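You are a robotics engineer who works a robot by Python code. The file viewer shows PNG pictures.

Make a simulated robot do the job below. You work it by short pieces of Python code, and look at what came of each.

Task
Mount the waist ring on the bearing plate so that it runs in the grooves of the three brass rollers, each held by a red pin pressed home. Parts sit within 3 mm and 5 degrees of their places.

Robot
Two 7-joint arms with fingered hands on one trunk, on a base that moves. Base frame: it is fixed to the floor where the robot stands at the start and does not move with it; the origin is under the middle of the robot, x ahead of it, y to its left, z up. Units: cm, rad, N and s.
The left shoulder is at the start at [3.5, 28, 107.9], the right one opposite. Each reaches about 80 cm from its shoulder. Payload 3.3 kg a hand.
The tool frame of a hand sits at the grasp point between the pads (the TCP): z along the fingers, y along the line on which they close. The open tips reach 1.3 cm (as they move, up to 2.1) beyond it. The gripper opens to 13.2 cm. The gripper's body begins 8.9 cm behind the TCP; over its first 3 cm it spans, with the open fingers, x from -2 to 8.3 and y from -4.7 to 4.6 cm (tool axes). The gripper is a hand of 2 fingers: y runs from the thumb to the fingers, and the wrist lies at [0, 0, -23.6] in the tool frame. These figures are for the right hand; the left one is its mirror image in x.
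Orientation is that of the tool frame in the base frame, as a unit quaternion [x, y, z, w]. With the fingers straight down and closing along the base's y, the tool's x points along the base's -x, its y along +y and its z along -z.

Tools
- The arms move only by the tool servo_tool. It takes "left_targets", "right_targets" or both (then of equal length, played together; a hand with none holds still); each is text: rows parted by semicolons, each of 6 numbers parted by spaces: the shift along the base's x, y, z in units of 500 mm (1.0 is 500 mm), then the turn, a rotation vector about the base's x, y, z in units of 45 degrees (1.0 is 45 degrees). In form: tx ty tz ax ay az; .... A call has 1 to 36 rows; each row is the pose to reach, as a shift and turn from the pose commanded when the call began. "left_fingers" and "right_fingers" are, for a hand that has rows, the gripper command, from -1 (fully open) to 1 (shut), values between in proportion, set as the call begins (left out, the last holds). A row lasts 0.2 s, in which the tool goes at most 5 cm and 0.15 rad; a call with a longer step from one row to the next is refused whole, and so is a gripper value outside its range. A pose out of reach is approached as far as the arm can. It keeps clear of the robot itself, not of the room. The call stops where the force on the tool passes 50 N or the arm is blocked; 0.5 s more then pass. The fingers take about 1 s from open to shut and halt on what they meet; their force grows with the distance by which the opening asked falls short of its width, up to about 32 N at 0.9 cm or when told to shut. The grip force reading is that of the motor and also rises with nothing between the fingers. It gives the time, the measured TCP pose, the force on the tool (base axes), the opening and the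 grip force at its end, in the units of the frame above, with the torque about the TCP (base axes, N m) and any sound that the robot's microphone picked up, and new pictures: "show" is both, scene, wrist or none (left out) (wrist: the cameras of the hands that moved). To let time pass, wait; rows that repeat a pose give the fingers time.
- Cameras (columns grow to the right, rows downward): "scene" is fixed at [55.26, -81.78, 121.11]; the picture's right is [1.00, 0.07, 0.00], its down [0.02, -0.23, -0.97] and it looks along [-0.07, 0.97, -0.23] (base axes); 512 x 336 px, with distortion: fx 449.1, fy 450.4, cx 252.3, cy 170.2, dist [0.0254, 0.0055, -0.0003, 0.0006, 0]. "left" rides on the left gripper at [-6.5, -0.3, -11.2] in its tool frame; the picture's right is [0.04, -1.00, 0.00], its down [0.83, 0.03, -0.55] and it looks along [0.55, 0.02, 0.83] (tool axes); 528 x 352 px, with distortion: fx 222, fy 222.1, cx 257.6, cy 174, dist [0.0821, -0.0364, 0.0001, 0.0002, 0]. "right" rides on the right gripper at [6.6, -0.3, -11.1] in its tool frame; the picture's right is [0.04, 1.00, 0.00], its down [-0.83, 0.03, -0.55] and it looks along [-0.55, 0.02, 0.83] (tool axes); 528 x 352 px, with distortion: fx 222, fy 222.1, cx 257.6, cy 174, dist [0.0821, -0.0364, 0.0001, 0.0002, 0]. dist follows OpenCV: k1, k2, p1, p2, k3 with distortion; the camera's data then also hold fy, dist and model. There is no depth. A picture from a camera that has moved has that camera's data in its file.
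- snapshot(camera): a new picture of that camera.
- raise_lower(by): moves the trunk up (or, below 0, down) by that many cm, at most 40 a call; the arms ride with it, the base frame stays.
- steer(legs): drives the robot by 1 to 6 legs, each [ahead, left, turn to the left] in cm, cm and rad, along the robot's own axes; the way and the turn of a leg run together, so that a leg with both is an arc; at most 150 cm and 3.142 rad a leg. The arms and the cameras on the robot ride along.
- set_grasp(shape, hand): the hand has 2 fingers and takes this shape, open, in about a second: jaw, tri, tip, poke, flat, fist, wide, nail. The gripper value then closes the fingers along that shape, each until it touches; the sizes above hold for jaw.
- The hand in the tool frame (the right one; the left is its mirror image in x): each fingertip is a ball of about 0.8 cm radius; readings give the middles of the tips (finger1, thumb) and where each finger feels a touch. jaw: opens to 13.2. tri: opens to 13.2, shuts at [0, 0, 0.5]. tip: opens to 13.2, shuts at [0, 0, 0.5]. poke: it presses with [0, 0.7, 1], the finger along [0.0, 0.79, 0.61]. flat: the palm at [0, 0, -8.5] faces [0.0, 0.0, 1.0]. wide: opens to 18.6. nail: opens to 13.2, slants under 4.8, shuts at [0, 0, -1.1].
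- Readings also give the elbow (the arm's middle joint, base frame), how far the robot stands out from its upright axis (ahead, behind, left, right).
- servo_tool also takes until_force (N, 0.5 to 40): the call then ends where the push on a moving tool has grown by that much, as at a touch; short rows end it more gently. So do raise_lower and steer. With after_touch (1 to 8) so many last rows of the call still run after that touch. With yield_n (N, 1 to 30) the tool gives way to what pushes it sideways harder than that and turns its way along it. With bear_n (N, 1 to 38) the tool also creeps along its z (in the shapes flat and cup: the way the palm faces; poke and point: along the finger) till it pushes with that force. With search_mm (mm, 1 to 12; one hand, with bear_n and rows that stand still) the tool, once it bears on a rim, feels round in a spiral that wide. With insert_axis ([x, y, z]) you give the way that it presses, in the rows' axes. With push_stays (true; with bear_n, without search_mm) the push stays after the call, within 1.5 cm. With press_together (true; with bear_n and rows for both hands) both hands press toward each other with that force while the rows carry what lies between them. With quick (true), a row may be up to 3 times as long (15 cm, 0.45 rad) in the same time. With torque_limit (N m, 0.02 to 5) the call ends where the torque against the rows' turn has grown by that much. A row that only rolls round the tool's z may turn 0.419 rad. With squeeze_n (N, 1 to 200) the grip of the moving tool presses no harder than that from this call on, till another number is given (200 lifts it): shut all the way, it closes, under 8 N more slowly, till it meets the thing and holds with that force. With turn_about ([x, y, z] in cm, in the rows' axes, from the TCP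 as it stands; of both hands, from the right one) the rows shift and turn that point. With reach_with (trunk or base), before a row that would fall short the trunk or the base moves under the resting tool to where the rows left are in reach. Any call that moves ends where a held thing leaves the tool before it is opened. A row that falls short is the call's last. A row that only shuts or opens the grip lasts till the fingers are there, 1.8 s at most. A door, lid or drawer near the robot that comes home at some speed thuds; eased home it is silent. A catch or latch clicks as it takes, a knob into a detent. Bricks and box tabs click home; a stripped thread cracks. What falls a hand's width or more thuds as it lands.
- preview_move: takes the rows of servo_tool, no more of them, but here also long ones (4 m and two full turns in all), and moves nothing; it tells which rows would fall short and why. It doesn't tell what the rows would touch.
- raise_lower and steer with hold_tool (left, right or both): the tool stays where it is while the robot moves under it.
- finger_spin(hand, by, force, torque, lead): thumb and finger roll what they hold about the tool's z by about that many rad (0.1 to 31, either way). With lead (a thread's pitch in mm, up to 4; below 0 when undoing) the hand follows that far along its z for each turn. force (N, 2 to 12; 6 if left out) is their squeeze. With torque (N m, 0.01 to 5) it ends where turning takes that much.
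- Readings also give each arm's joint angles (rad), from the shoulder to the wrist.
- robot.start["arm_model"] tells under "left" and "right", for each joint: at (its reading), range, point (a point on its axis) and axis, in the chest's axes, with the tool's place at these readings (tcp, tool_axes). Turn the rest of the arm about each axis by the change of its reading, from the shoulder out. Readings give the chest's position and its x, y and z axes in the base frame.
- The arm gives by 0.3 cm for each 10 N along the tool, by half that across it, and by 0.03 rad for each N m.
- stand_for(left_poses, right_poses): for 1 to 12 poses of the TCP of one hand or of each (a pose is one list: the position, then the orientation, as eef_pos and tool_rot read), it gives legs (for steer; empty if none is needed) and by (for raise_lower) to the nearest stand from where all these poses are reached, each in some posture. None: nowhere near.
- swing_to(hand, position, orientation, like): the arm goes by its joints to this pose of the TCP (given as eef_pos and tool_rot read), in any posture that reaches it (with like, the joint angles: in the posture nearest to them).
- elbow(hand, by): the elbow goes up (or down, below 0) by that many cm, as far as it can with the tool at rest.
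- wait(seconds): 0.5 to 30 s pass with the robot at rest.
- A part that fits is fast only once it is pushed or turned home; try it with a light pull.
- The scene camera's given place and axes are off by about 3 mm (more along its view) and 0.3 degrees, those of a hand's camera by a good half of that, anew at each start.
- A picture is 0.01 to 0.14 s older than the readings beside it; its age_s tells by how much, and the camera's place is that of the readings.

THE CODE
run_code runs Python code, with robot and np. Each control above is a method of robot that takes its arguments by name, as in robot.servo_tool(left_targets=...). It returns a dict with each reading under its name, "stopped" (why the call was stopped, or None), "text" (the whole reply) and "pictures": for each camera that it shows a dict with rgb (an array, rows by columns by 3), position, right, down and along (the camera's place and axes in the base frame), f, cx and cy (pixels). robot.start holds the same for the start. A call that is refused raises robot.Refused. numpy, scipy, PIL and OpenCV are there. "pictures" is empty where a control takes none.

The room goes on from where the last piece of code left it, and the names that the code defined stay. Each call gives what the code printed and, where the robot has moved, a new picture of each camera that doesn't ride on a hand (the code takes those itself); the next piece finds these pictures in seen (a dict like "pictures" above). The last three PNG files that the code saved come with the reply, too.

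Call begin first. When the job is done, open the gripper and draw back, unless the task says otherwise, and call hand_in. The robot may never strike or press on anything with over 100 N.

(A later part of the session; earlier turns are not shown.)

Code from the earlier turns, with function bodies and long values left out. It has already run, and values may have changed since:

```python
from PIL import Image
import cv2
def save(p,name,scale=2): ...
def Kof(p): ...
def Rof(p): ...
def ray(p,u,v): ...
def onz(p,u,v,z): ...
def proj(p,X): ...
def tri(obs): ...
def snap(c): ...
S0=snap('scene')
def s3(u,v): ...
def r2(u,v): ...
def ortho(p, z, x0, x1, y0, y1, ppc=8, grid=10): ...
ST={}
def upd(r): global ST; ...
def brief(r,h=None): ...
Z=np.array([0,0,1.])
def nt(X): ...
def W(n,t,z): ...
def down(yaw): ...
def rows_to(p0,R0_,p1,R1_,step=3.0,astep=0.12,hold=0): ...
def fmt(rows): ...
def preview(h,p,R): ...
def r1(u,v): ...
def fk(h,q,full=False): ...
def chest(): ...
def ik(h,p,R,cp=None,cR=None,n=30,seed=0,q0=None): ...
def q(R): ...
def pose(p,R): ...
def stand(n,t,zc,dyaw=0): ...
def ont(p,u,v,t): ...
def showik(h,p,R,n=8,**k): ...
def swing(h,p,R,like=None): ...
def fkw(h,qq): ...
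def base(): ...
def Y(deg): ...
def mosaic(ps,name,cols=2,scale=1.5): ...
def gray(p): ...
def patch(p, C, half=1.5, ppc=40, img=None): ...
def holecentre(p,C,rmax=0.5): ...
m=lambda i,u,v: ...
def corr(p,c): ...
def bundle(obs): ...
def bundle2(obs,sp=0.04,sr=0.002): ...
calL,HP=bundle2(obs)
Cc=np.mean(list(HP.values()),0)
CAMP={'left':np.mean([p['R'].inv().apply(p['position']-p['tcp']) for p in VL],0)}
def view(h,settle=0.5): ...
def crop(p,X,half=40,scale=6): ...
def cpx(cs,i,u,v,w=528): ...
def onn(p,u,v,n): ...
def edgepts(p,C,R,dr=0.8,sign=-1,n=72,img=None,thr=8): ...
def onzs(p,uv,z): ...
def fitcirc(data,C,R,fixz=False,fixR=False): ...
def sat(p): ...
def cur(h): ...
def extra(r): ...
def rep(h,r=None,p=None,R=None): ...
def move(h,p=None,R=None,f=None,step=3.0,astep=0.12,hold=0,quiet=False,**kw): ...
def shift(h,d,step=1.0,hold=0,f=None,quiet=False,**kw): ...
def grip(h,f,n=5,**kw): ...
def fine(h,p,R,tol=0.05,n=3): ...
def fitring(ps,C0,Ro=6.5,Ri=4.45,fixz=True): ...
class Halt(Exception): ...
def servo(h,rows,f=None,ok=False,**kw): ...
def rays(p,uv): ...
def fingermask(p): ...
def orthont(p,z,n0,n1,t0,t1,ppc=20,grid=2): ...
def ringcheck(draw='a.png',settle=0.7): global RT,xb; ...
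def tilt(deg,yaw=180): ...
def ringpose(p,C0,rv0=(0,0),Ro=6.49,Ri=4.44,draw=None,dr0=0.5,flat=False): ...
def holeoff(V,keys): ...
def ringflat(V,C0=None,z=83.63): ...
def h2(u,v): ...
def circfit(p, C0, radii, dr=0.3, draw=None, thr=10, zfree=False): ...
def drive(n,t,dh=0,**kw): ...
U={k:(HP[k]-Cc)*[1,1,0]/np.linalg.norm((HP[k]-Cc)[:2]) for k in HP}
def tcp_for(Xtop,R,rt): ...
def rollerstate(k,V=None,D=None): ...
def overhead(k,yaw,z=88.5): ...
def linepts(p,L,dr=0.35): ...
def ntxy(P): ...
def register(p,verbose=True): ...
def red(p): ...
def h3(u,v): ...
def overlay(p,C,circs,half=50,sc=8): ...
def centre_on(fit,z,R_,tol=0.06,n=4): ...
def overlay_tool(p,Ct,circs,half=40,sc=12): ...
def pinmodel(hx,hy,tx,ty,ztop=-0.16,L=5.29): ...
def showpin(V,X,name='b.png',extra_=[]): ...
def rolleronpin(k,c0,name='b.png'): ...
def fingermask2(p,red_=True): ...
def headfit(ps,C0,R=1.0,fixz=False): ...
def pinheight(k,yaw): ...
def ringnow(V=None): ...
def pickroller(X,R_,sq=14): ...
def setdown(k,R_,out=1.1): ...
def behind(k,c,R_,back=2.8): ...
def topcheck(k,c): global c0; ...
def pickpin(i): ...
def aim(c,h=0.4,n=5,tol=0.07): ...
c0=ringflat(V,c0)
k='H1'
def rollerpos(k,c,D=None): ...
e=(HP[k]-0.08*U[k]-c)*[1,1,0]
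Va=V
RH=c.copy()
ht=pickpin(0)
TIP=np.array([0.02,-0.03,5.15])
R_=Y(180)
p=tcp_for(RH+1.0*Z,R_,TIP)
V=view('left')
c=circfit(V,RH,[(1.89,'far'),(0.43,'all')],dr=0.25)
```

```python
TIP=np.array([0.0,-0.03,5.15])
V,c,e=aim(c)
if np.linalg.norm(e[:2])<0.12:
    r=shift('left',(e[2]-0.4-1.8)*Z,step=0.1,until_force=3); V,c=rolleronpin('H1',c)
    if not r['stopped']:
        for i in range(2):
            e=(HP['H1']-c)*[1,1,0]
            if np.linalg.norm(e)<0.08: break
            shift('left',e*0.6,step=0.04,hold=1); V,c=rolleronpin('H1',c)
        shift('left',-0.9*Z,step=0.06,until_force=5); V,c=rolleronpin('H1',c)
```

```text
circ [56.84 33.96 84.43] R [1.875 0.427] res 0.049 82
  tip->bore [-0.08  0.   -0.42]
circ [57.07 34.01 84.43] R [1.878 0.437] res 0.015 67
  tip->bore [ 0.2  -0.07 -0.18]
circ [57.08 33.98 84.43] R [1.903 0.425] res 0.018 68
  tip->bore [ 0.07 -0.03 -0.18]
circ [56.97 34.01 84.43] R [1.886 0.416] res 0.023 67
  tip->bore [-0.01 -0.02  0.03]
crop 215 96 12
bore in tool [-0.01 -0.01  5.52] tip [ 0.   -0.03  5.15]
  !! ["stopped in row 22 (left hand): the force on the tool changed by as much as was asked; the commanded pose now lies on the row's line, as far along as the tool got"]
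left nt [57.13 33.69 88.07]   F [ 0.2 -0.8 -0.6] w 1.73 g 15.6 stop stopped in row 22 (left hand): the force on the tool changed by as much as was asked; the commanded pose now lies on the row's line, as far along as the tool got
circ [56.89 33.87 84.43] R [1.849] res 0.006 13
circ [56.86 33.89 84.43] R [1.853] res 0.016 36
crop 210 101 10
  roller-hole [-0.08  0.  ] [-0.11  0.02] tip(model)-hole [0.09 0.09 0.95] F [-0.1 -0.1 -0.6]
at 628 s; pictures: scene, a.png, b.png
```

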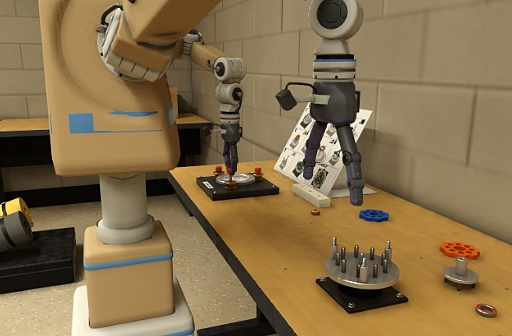

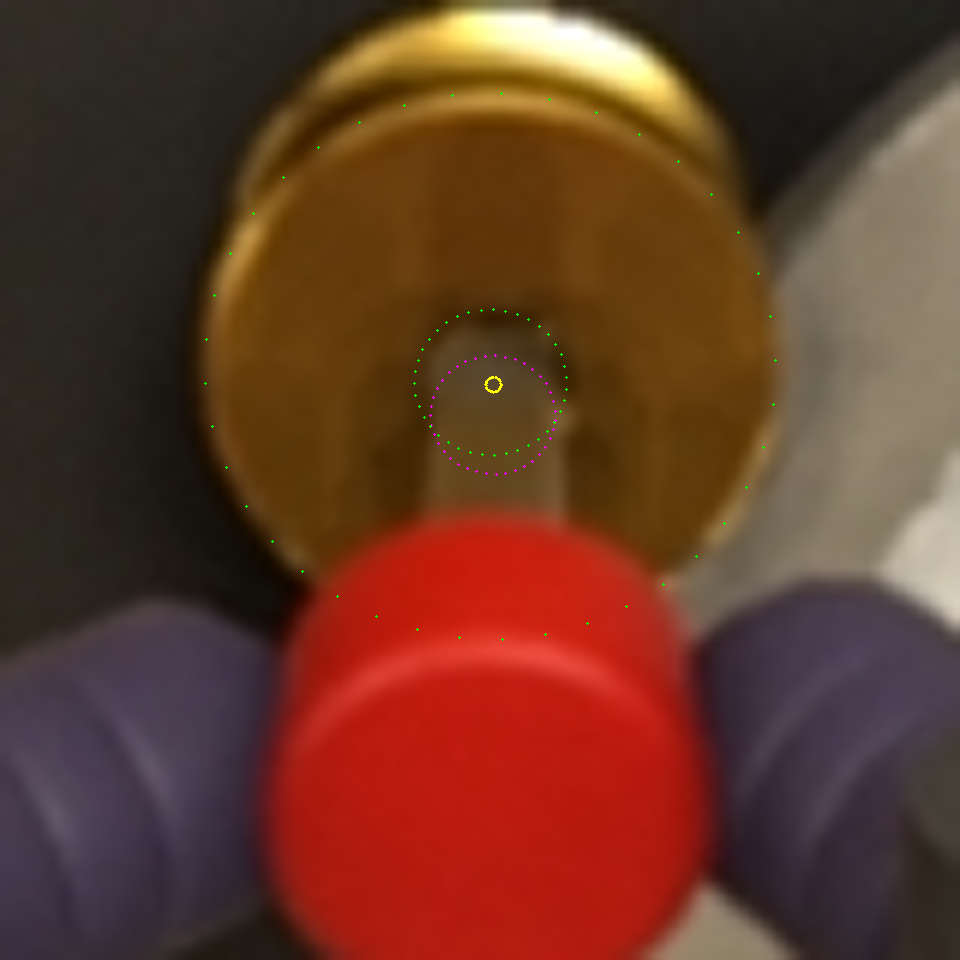

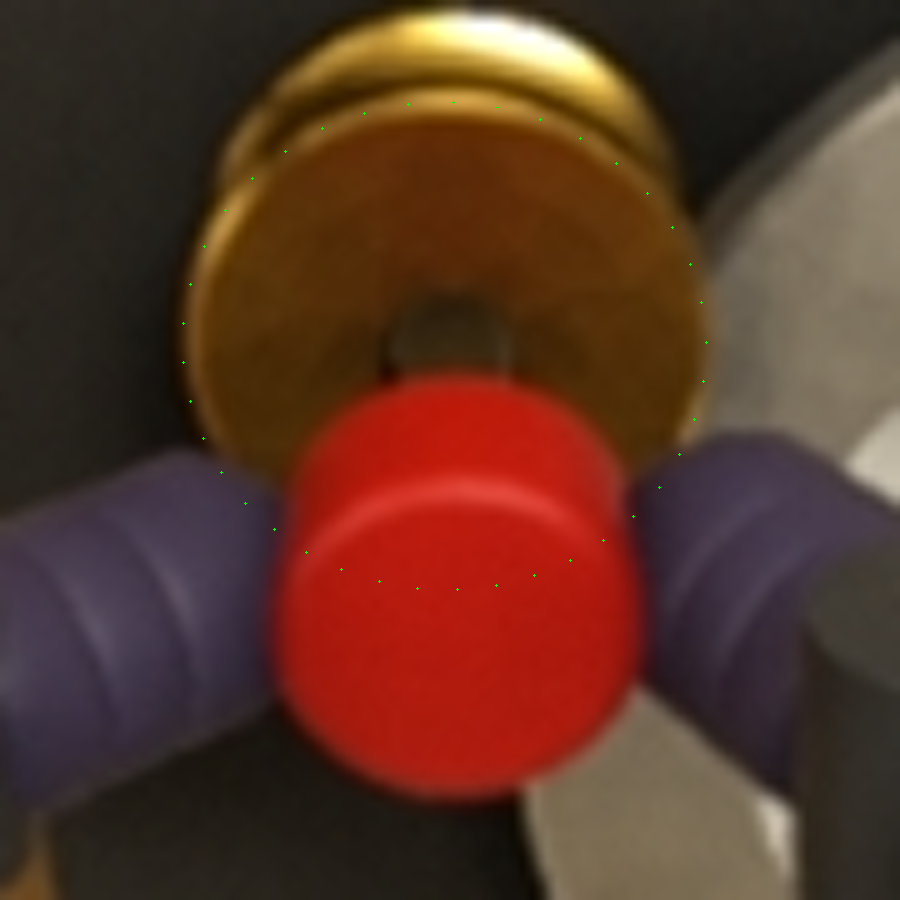

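```python
shift('left',W(-0.06,-0.03,0),step=0.04,hold=1); V,c=rolleronpin('H1',c)
shift('left',-1.1*Z,step=0.06,until_force=5); V,c=rolleronpin('H1',c)
```

```text
left nt [56.88 33.96 88.13]   F [ 0.2 -0.8  0.9] w 1.73 g 16.0 stop None
circ [56.9  33.89 84.43] R [1.873] res 0.008 12
circ [56.9  33.91 84.43] R [1.886] res 0.014 35
crop 211 99 10
  roller-hole [-0.07  0.02] [-0.07  0.04] tip(model)-hole [-0.12  0.13  0.91] F [0.4 0.2 0.4]
  !! ["stopped in row 17 (left hand): the force on the tool changed by as much as was asked; the commanded pose now lies on the row's line, as far along as the tool got"]
left nt [57.04 33.82 87.49]   F [-0.6  1.   0.8] w 1.75 g 15.6 stop stopped in row 17 (left hand): the force on the tool changed by as much as was asked; the commanded pose now lies on the row's line, as far along as the tool got
circ [56.83 33.9  84.43] R [1.875] res 0.007 9
circ [56.88 33.9  84.43] R [1.885] res 0.013 31
crop 209 100 10
  roller-hole [-0.14  0.03] [-0.09  0.03] tip(model)-hole [-0.05 -0.03  0.18] F [0.2 0.4 0.9]
at 633 s; pictures: scene, b.png
```

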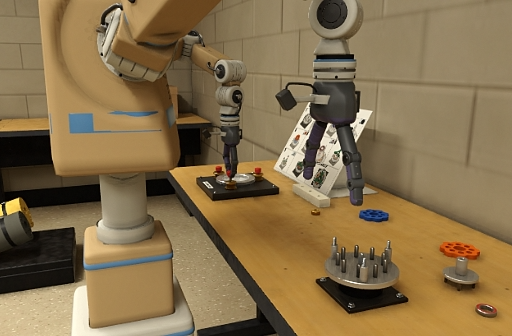

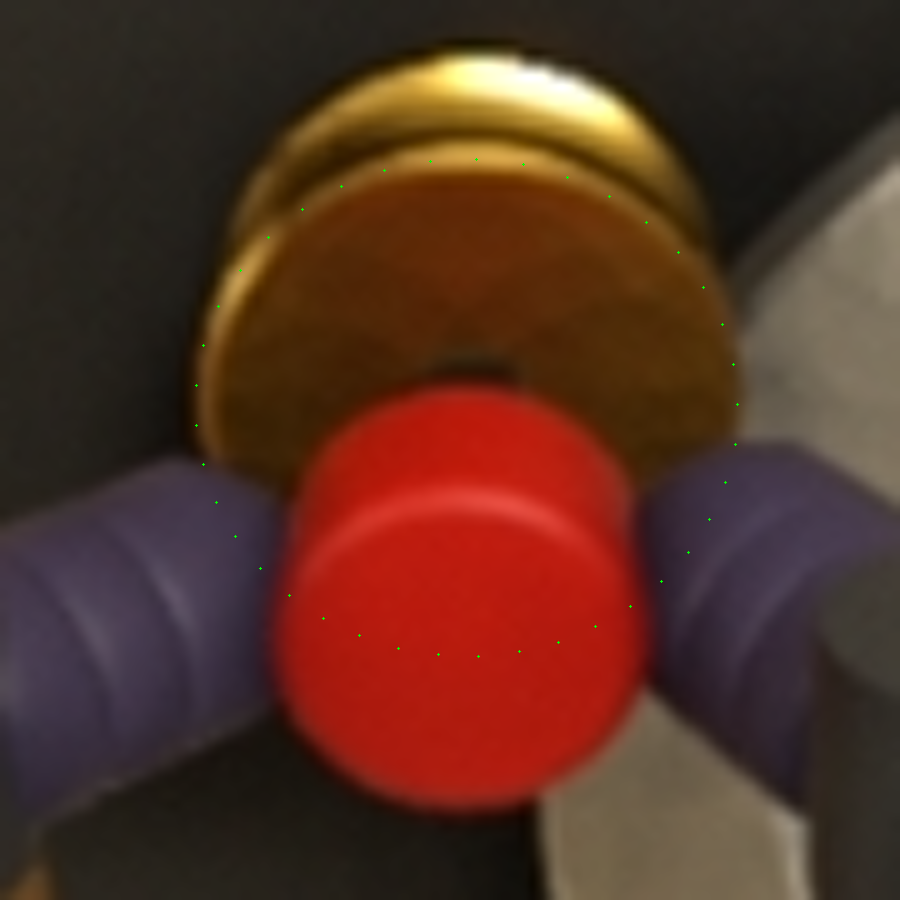

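```python
shift('left',W(0.0,0.0,0),step=0.05,hold=2,squeeze_n=26)
r=shift('left',W(0.0,0,-2.3),step=0.08,until_force=22); V,c=rolleronpin('H1',c); print(ST.get('left_touch'))
S=snap('scene'); Image.fromarray(crop(S,HP['H1']+3*Z,24,20)[0]).save('c.png')
```

```text
left nt [56.93 33.82 87.41]   F [0.6 0.5 1.2] w 1.7 g 11.9 stop None
  !! ['heard: snap']
left nt [57.09 33.84 85.73]   F [ 0.1  1.8 15.1] w 1.89 g 26.3 stop None
circ [56.81 34.04 84.43] R [2.006] res 0.010 7
circ [56.89 33.89 84.43] R [1.903] res 0.005 25
crop 210 100 10
  roller-hole [-0.16  0.17] [-0.08  0.02] tip(model)-hole [ 0.11 -0.   -1.5 ] F [-0.6  1.2 15.5]
[[-0.07, 1.1, 0.58], [-0.15, -1.05, 0.49]]
at 640 s; pictures: scene, b.png, c.png
```

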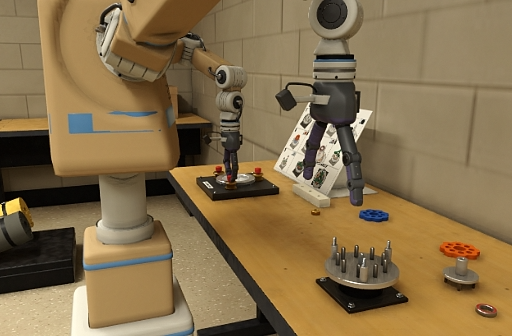

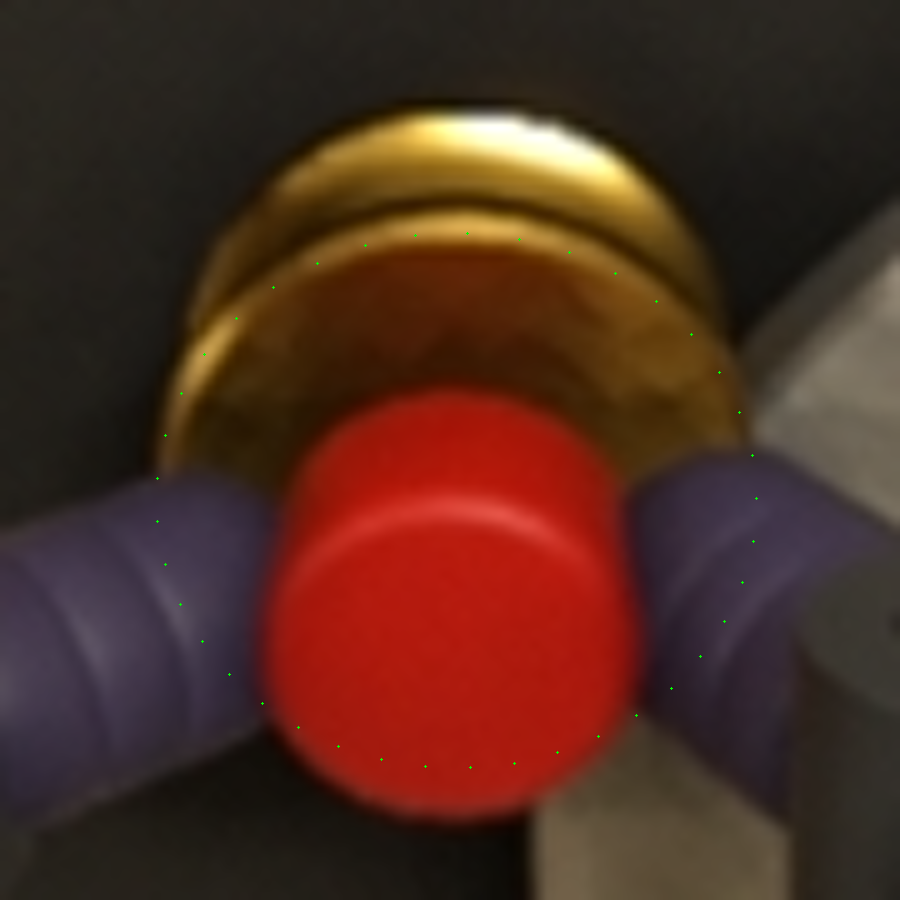

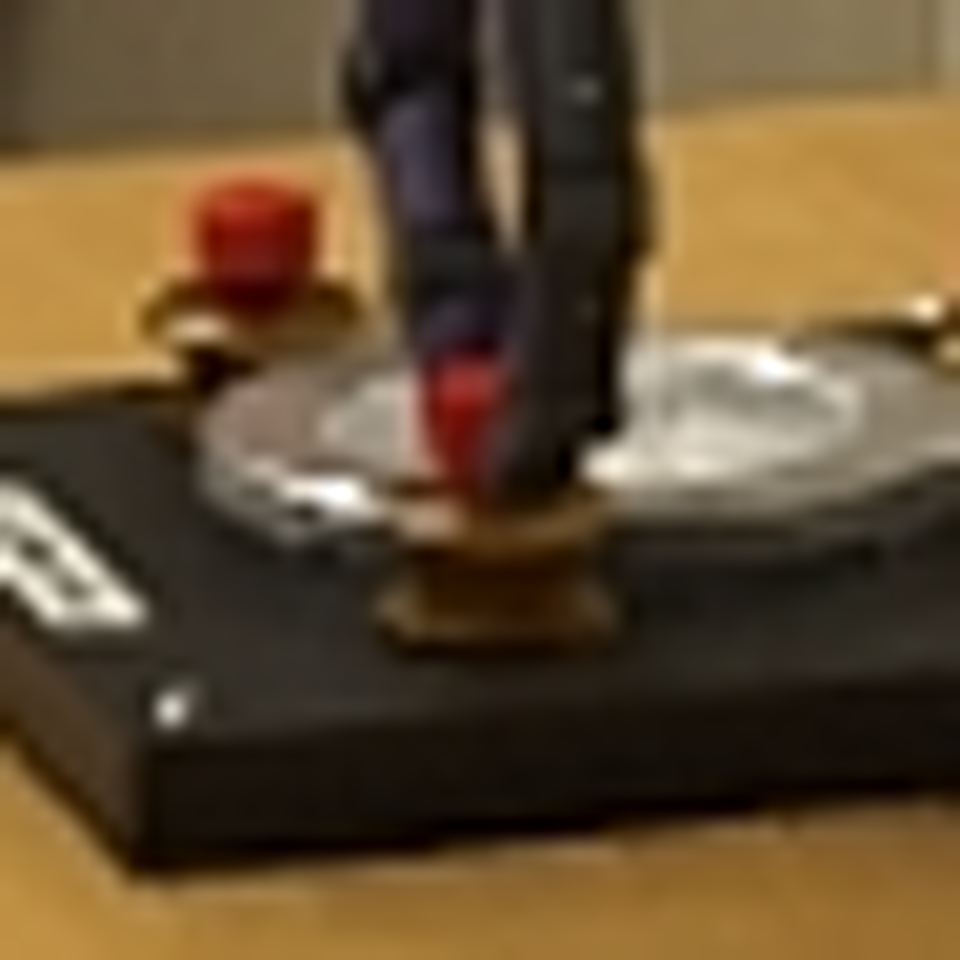

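```python
shift('left',0.5*Z,step=0.08,hold=2); print(ST['left_mean force'])
shift('left',0.35*Z,step=0.04,until_force=6); V=view('left'); print(ST['left_mean force'],V['tcp'][2])
grip('left',0.3,n=5); shift('left',5*Z,step=0.8)
VF=[]
for n_,t_,z_,yw in [(61,40.7,95,180),(53,40.7,93,180),(60.9,41,94,90),(61,40.5,95,0)]:
    move('left',W(n_,t_,z_),Y(yw),f=-1,quiet=True); VF.append(register(view('left')))
for V in VF:
    c0=ringflat(V,c0); print('   ring off',nt(c0-Cc)[:2].round(2),{k:round(float(np.linalg.norm((c0-HP[k])[:2])),2) for k in HP})
for k in HP:
    X=HP[k].copy(); X[2]=86.05; c=headfit(VF,X,1.1); print(k,'head-hole',nt(c-HP[k]).round(2))
mosaic(VF,'a.png')
```

```text
left nt [57.03 33.93 85.79]   F [ 1.  -1.5  2.2] w 1.88 g 26.0 stop None
[1.14, -1.52, 3.06]
left nt [56.97 33.86 85.96]   F [-1.2 -1.3 -2.4] w 1.7 g 11.7 stop None
[0.07, -0.14, -0.68] 85.96070698150795
left nt [56.97 33.87 85.98]   F [ 0.2 -0.1 -0.1] w 4.59 g 0.1 stop None
  tips [[-0.01, 3.05, 0.51], [0.02, -3.05, 0.52]] []
left nt [57.02 33.95 91.03]   F [-1.3 -0.9  0.6] w 4.59 g 0.0 stop None
  reg [-0.01 -0.02 -0.1 ] [-1.1  0.5 -0.4] [0, 52, 55, 53, 0, 0, 0, 0] res 0.005
  reg [-0.03 -0.02 -0.04] [0.1 0.3 1.5] [0, 51, 62, 62, 24, 24, 0, 0] res 0.007
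  reg [-0.03 -0.01  0.02] [-1.  -0.9  1.2] [57, 7, 52, 0, 24, 24, 0, 4] res 0.007
  reg [ 0.06  0.02 -0.01] [ 0.5  1.8 -2.2] [63, 0, 54, 56, 24, 24, 0, 0] res 0.009
ring [60.8  40.79 83.63] R 6.506 res 0.008 107
   ring off [-0.09  0.09] {'H1': 7.9, 'H2': 7.74, 'H3': 7.97}
ring [60.8  40.79 83.63] R 6.522 res 0.007 68
   ring off [-0.09  0.1 ] {'H1': 7.91, 'H2': 7.74, 'H3': 7.96}
ring [60.84 40.78 83.63] R 6.507 res 0.016 99
   ring off [-0.05  0.09] {'H1': 7.92, 'H2': 7.76, 'H3': 7.92}
ring [60.87 40.79 83.63] R 6.494 res 0.016 108
   ring off [-0.02  0.1 ] {'H1': 7.94, 'H2': 7.77, 'H3': 7.89}
head [56.96 33.91 86.3 ] R 1.174 res 0.025 [28, 31, 21, 22]
H1 head-hole [-0.01  0.03  4.23]
head [57.01 47.55 86.17] R 1.131 res 0.029 [29, 28, 28, 12]
H2 head-hole [0.06 0.06 4.12]
head [68.7  40.72 86.52] R 1.148 res 0.009 [29, 19]
H3 head-hole [-0.06  0.02  4.47]
at 660 s; pictures: scene, a.png
```

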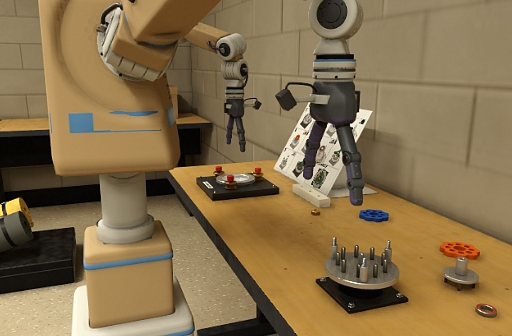

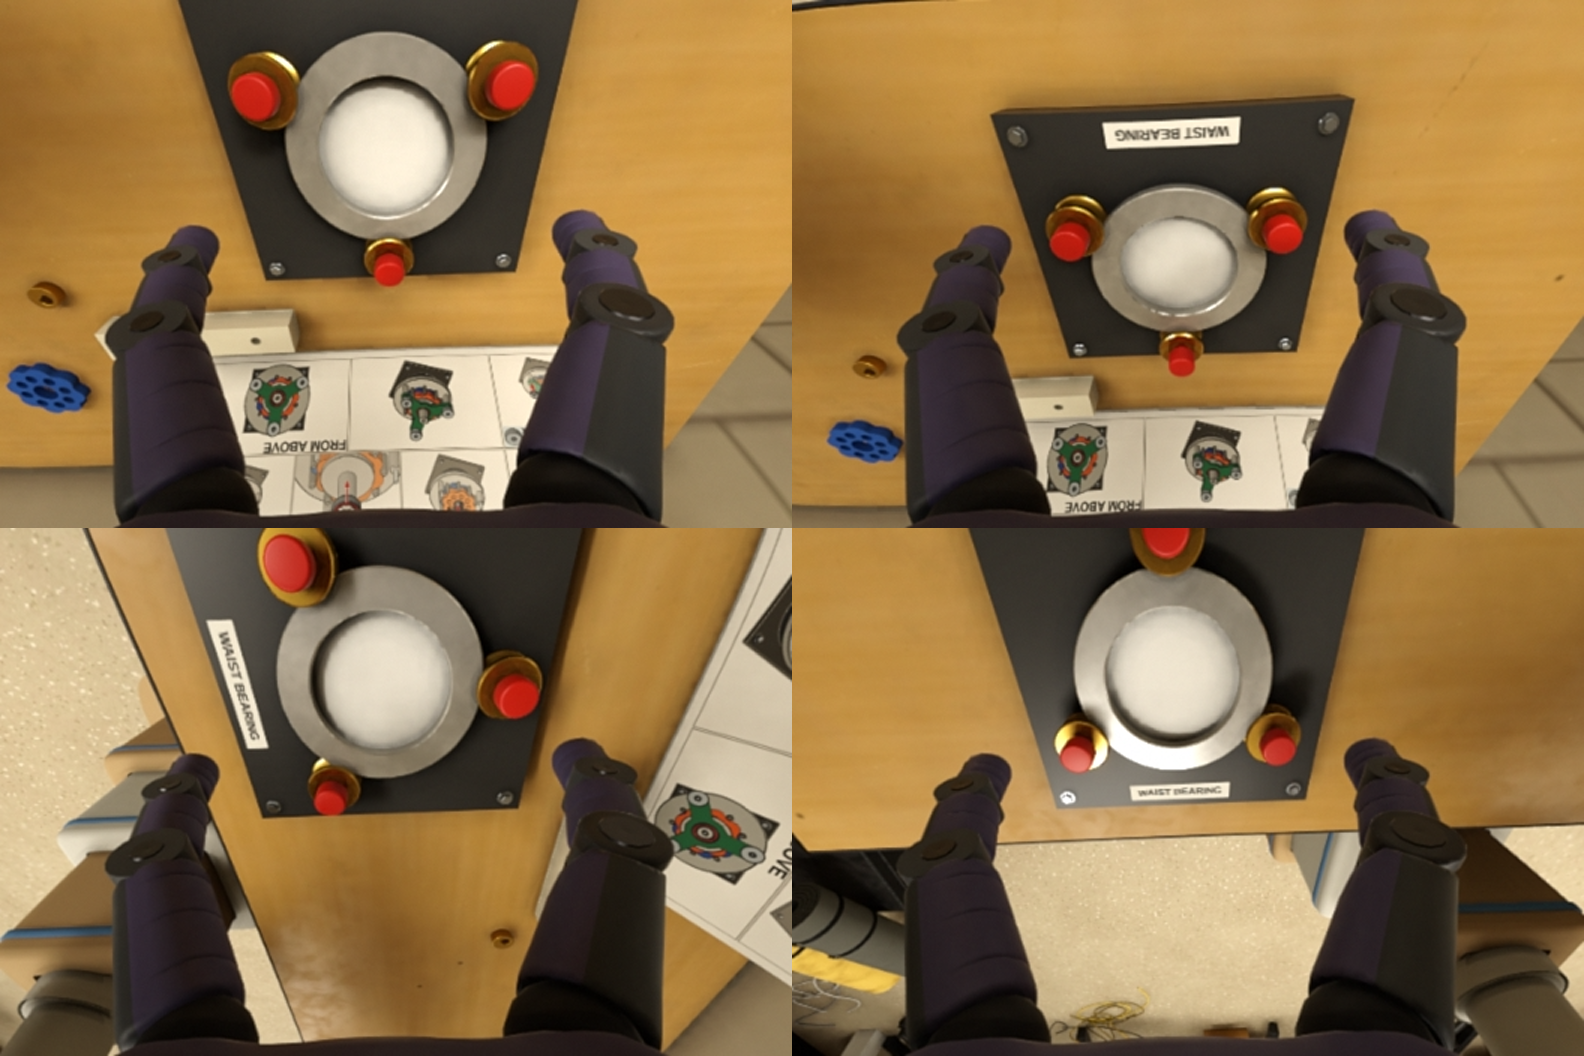

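```python
R_=Y(120)
move('left',W(60,38,93),R_,f=1,squeeze_n=20,quiet=True)
def touchz():
    r=shift('left',-1.6*Z,step=0.06,until_force=3,quiet=True); V=register(view('left'),False); t=ST.get('left_touch')
    return V['tcp'][2],(np.array(V['position'])-V['R'].apply(CAMP['left']))[2],ST['left_mean force'][2]
for k in ['H1','H2','H3']:
    p=HP[k].copy(); p[2]=91; move('left',p,R_,step=1.5,quiet=True); p[2]=88.2; move('left',p,R_,step=0.5,quiet=True); fine('left',p,R_,tol=0.1,n=2)
    a=touchz()
    shift('left',-0.9*Z,step=0.06,until_force=16,quiet=True); V=view('left'); b=(V['tcp'][2],ST['left_mean force'][2],ST.get('left_touch'))
    shift('left',1.3*Z,step=0.2,quiet=True); c_=touchz()
    print('##',k,'first touch',np.round(a,2),'pressed',b,'again',np.round(c_,2))
    shift('left',4*Z,step=0.7,quiet=True)
```

```text
left nt [56.71 33.95 88.27] err [-0.26  0.07  0.07] rerr 0.005 F [-0.3  1.   0. ] w 0.0 g 20.4 stop None
  !! ["stopped in row 13 (left hand): the force on the tool changed by as much as was asked; the commanded pose now lies on the row's line, as far along as the tool got"]
left nt [56.77 33.75 87.79]   F [ 0.1 -0.3  0.5] w 0.0 g 20.2 stop stopped in row 13 (left hand): the force on the tool changed by as much as was asked; the commanded pose now lies on the row's line, as far along as the tool got
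  !! ["stopped in row 13 (left hand): the force on the tool changed by as much as was asked; the commanded pose now lies on the row's line, as far along as the tool got"]
left nt [56.88 33.89 87.68]   F [0.  0.8 2.3] w 0.0 g 20.7 stop stopped in row 13 (left hand): the force on the tool changed by as much as was asked; the commanded pose now lies on the row's line, as far along as the tool got
  !! ["stopped in row 23 (left hand): the force on the tool changed by as much as was asked; the commanded pose now lies on the row's line, as far along as the tool got"]
left nt [57.04 33.86 87.61]   F [-0.6  0.6  1. ] w 0.0 g 20.2 stop stopped in row 23 (left hand): the force on the tool changed by as much as was asked; the commanded pose now lies on the row's line, as far along as the tool got
## H1 first touch [87.64 87.63  0.86] pressed (np.float64(87.62382901263425), 1.04, None) again [87.61 87.61  1.11]
left nt [56.86 47.47 88.22] err [-0.09 -0.03  0.02] rerr 0.011 F [-0.4 -0.   0.6] w 0.0 g 19.7 stop None
  !! ["stopped in row 12 (left hand): the force on the tool changed by as much as was asked; the commanded pose now lies on the row's line, as far along as the tool got"]
left nt [56.99 47.42 87.65]   F [0.3 0.4 0.6] w 0.0 g 20.2 stop stopped in row 12 (left hand): the force on the tool changed by as much as was asked; the commanded pose now lies on the row's line, as far along as the tool got
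  !! ["stopped in row 13 (left hand): the force on the tool changed by as much as was asked; the commanded pose now lies on the row's line, as far along as the tool got"]
left nt [57.04 47.44 87.6 ]   F [-0.1  0.5  1.3] w 0.0 g 19.2 stop stopped in row 13 (left hand): the force on the tool changed by as much as was asked; the commanded pose now lies on the row's line, as far along as the tool got
  !! ["stopped in row 26 (left hand): the force on the tool changed by as much as was asked; the commanded pose now lies on the row's line, as far along as the tool got"]
left nt [56.95 47.42 87.56]   F [0.5 0.9 0.9] w 0.0 g 19.4 stop stopped in row 26 (left hand): the force on the tool changed by as much as was asked; the commanded pose now lies on the row's line, as far along as the tool got
## H2 first touch [87.65 87.63  0.93] pressed (np.float64(87.60460649731499), 1.79, None) again [87.56 87.59  1.07]
left nt [68.64 40.54 88.09] err [-0.13 -0.17 -0.11] rerr 0.008 F [0.  0.1 0.3] w 0.0 g 19.8 stop None
  !! ["stopped in row 8 (left hand): the force on the tool changed by as much as was asked; the commanded pose now lies on the row's line, as far along as the tool got"]
left nt [68.79 40.61 87.74]   F [ 0.1  0.1 -0.3] w 0.0 g 19.7 stop stopped in row 8 (left hand): the force on the tool changed by as much as was asked; the commanded pose now lies on the row's line, as far along as the tool got
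  !! ["stopped in row 16 (left hand): the force on the tool changed by as much as was asked; the commanded pose now lies on the row's line, as far along as the tool got"]
left nt [68.84 40.56 87.56]   F [1.1 0.9 1.7] w 0.0 g 19.8 stop stopped in row 16 (left hand): the force on the tool changed by as much as was asked; the commanded pose now lies on the row's line, as far along as the tool got
  !! ["stopped in row 22 (left hand): the force on the tool changed by as much as was asked; the commanded pose now lies on the row's line, as far along as the tool got"]
left nt [68.74 40.61 87.67]   F [-0.7 -0.3  0.8] w 0.0 g 20.0 stop stopped in row 22 (left hand): the force on the tool changed by as much as was asked; the commanded pose now lies on the row's line, as far along as the tool got
## H3 first touch [87.75 87.75  0.91] pressed (np.float64(87.68861578563146), 2.24, None) again [87.67 87.64  0.68]
at 728 s; pictures: scene
```

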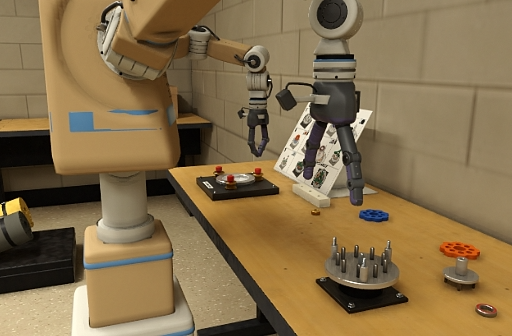

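```python
move('left',W(57,41,96),Y(180),f=-1,squeeze_n=200)
V=register(view('left')); c0=ringflat(V,c0); print('ring off',nt(c0-Cc).round(2)); xb=ringpose(V,c0,Ri=0.5)
Image.fromarray(crop(V,Cc+1.5*Z,110,4)[0]).save('a.png')
move('left',W(57,38,106),Y(180))
drive(6,8,0)
S=snap('scene')
Image.fromarray(np.vstack([cv2.resize(np.asarray(p['rgb']).astype(np.uint8)[90:336,150:512],None,fx=3,fy=3,interpolation=cv2.INTER_CUBIC) for p in (S0,S)])).save('b.png')
Image.fromarray(crop(S,Cc+1.5*Z,44,12)[0]).save('c.png'); print(nt(ST['left_eef_pos']),nt(ST['right_eef_pos']),ST['left_width'],ST['right_width'])
```

```text
left nt [57.01 40.89 96.16] err [ 0.01 -0.11  0.16] rerr 0.008 F [0.6 0.1 0.1] w 13.15 g 0.1 stop None
  reg [-0.08  0.04 -0.09] [0.3 0.3 0.2] [63, 53, 62, 62, 24, 24, 0, 0] res 0.008
ring [60.82 40.78 83.63] R 6.512 res 0.010 71
ring off [-0.08  0.09  1.57]
ring [60.84 40.82 83.68] tilt deg about n,t [-0.7  0.6] in tool [ 3.75  0.15 12.39] res 0.020 70
left nt [ 56.82  37.87 106.18] err [-0.18 -0.13  0.18] rerr 0.006 F [-0.9  0.1  0. ] w 13.15 g 0.0 stop None
base [ 6.138  8.361 -0.001] None []
[ 40.096  43.328 106.22 ] [ 33.152 -34.952 103.4  ] 13.15 13.11
at 734 s; pictures: scene, a.png, b.png, c.png
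```

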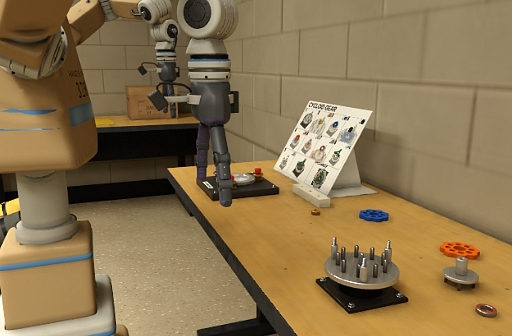

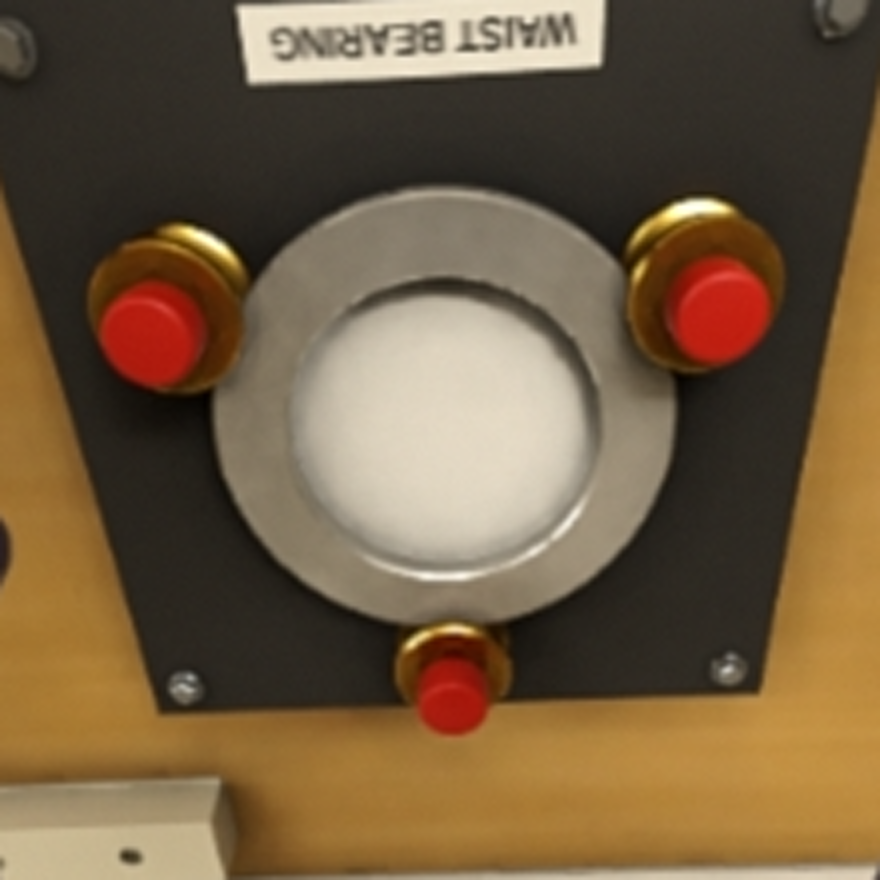

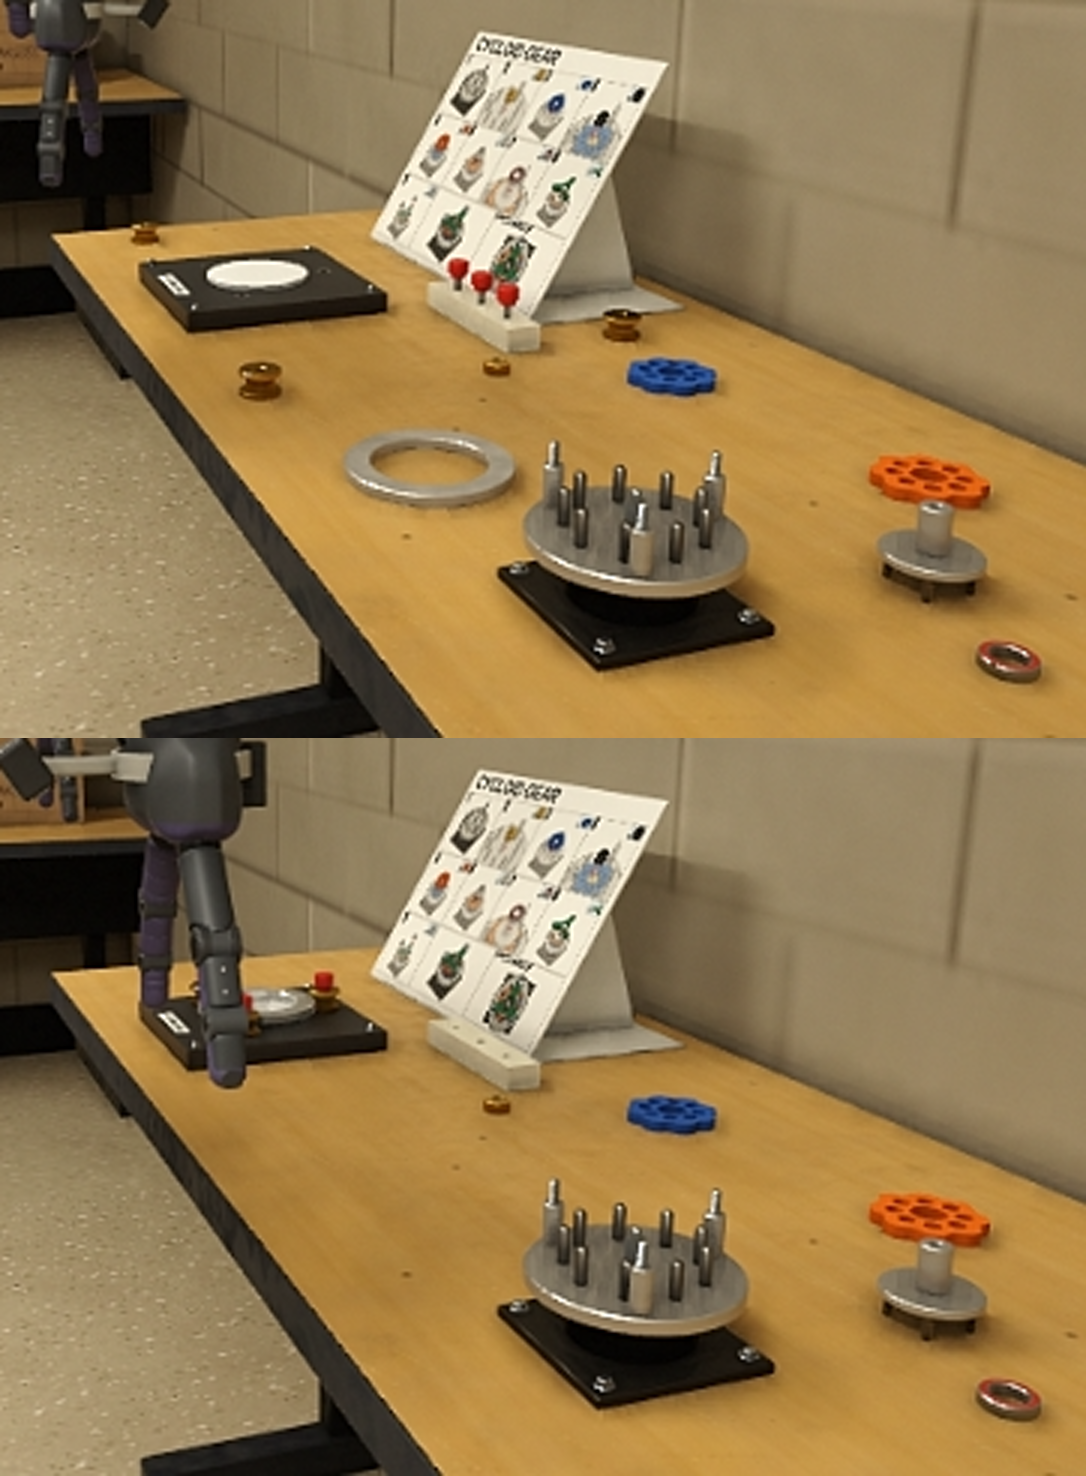

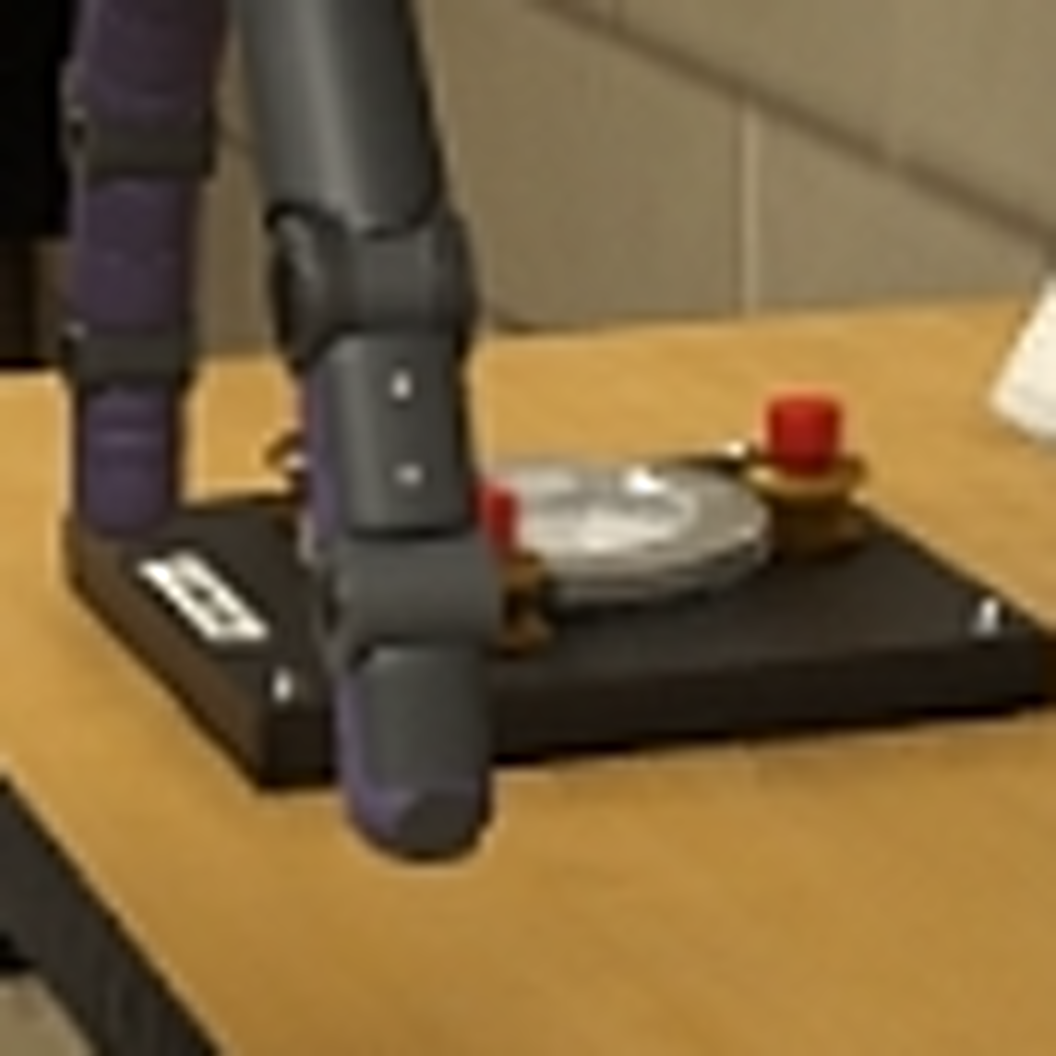

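Request:
hand_in()

```text
Handed in.
```

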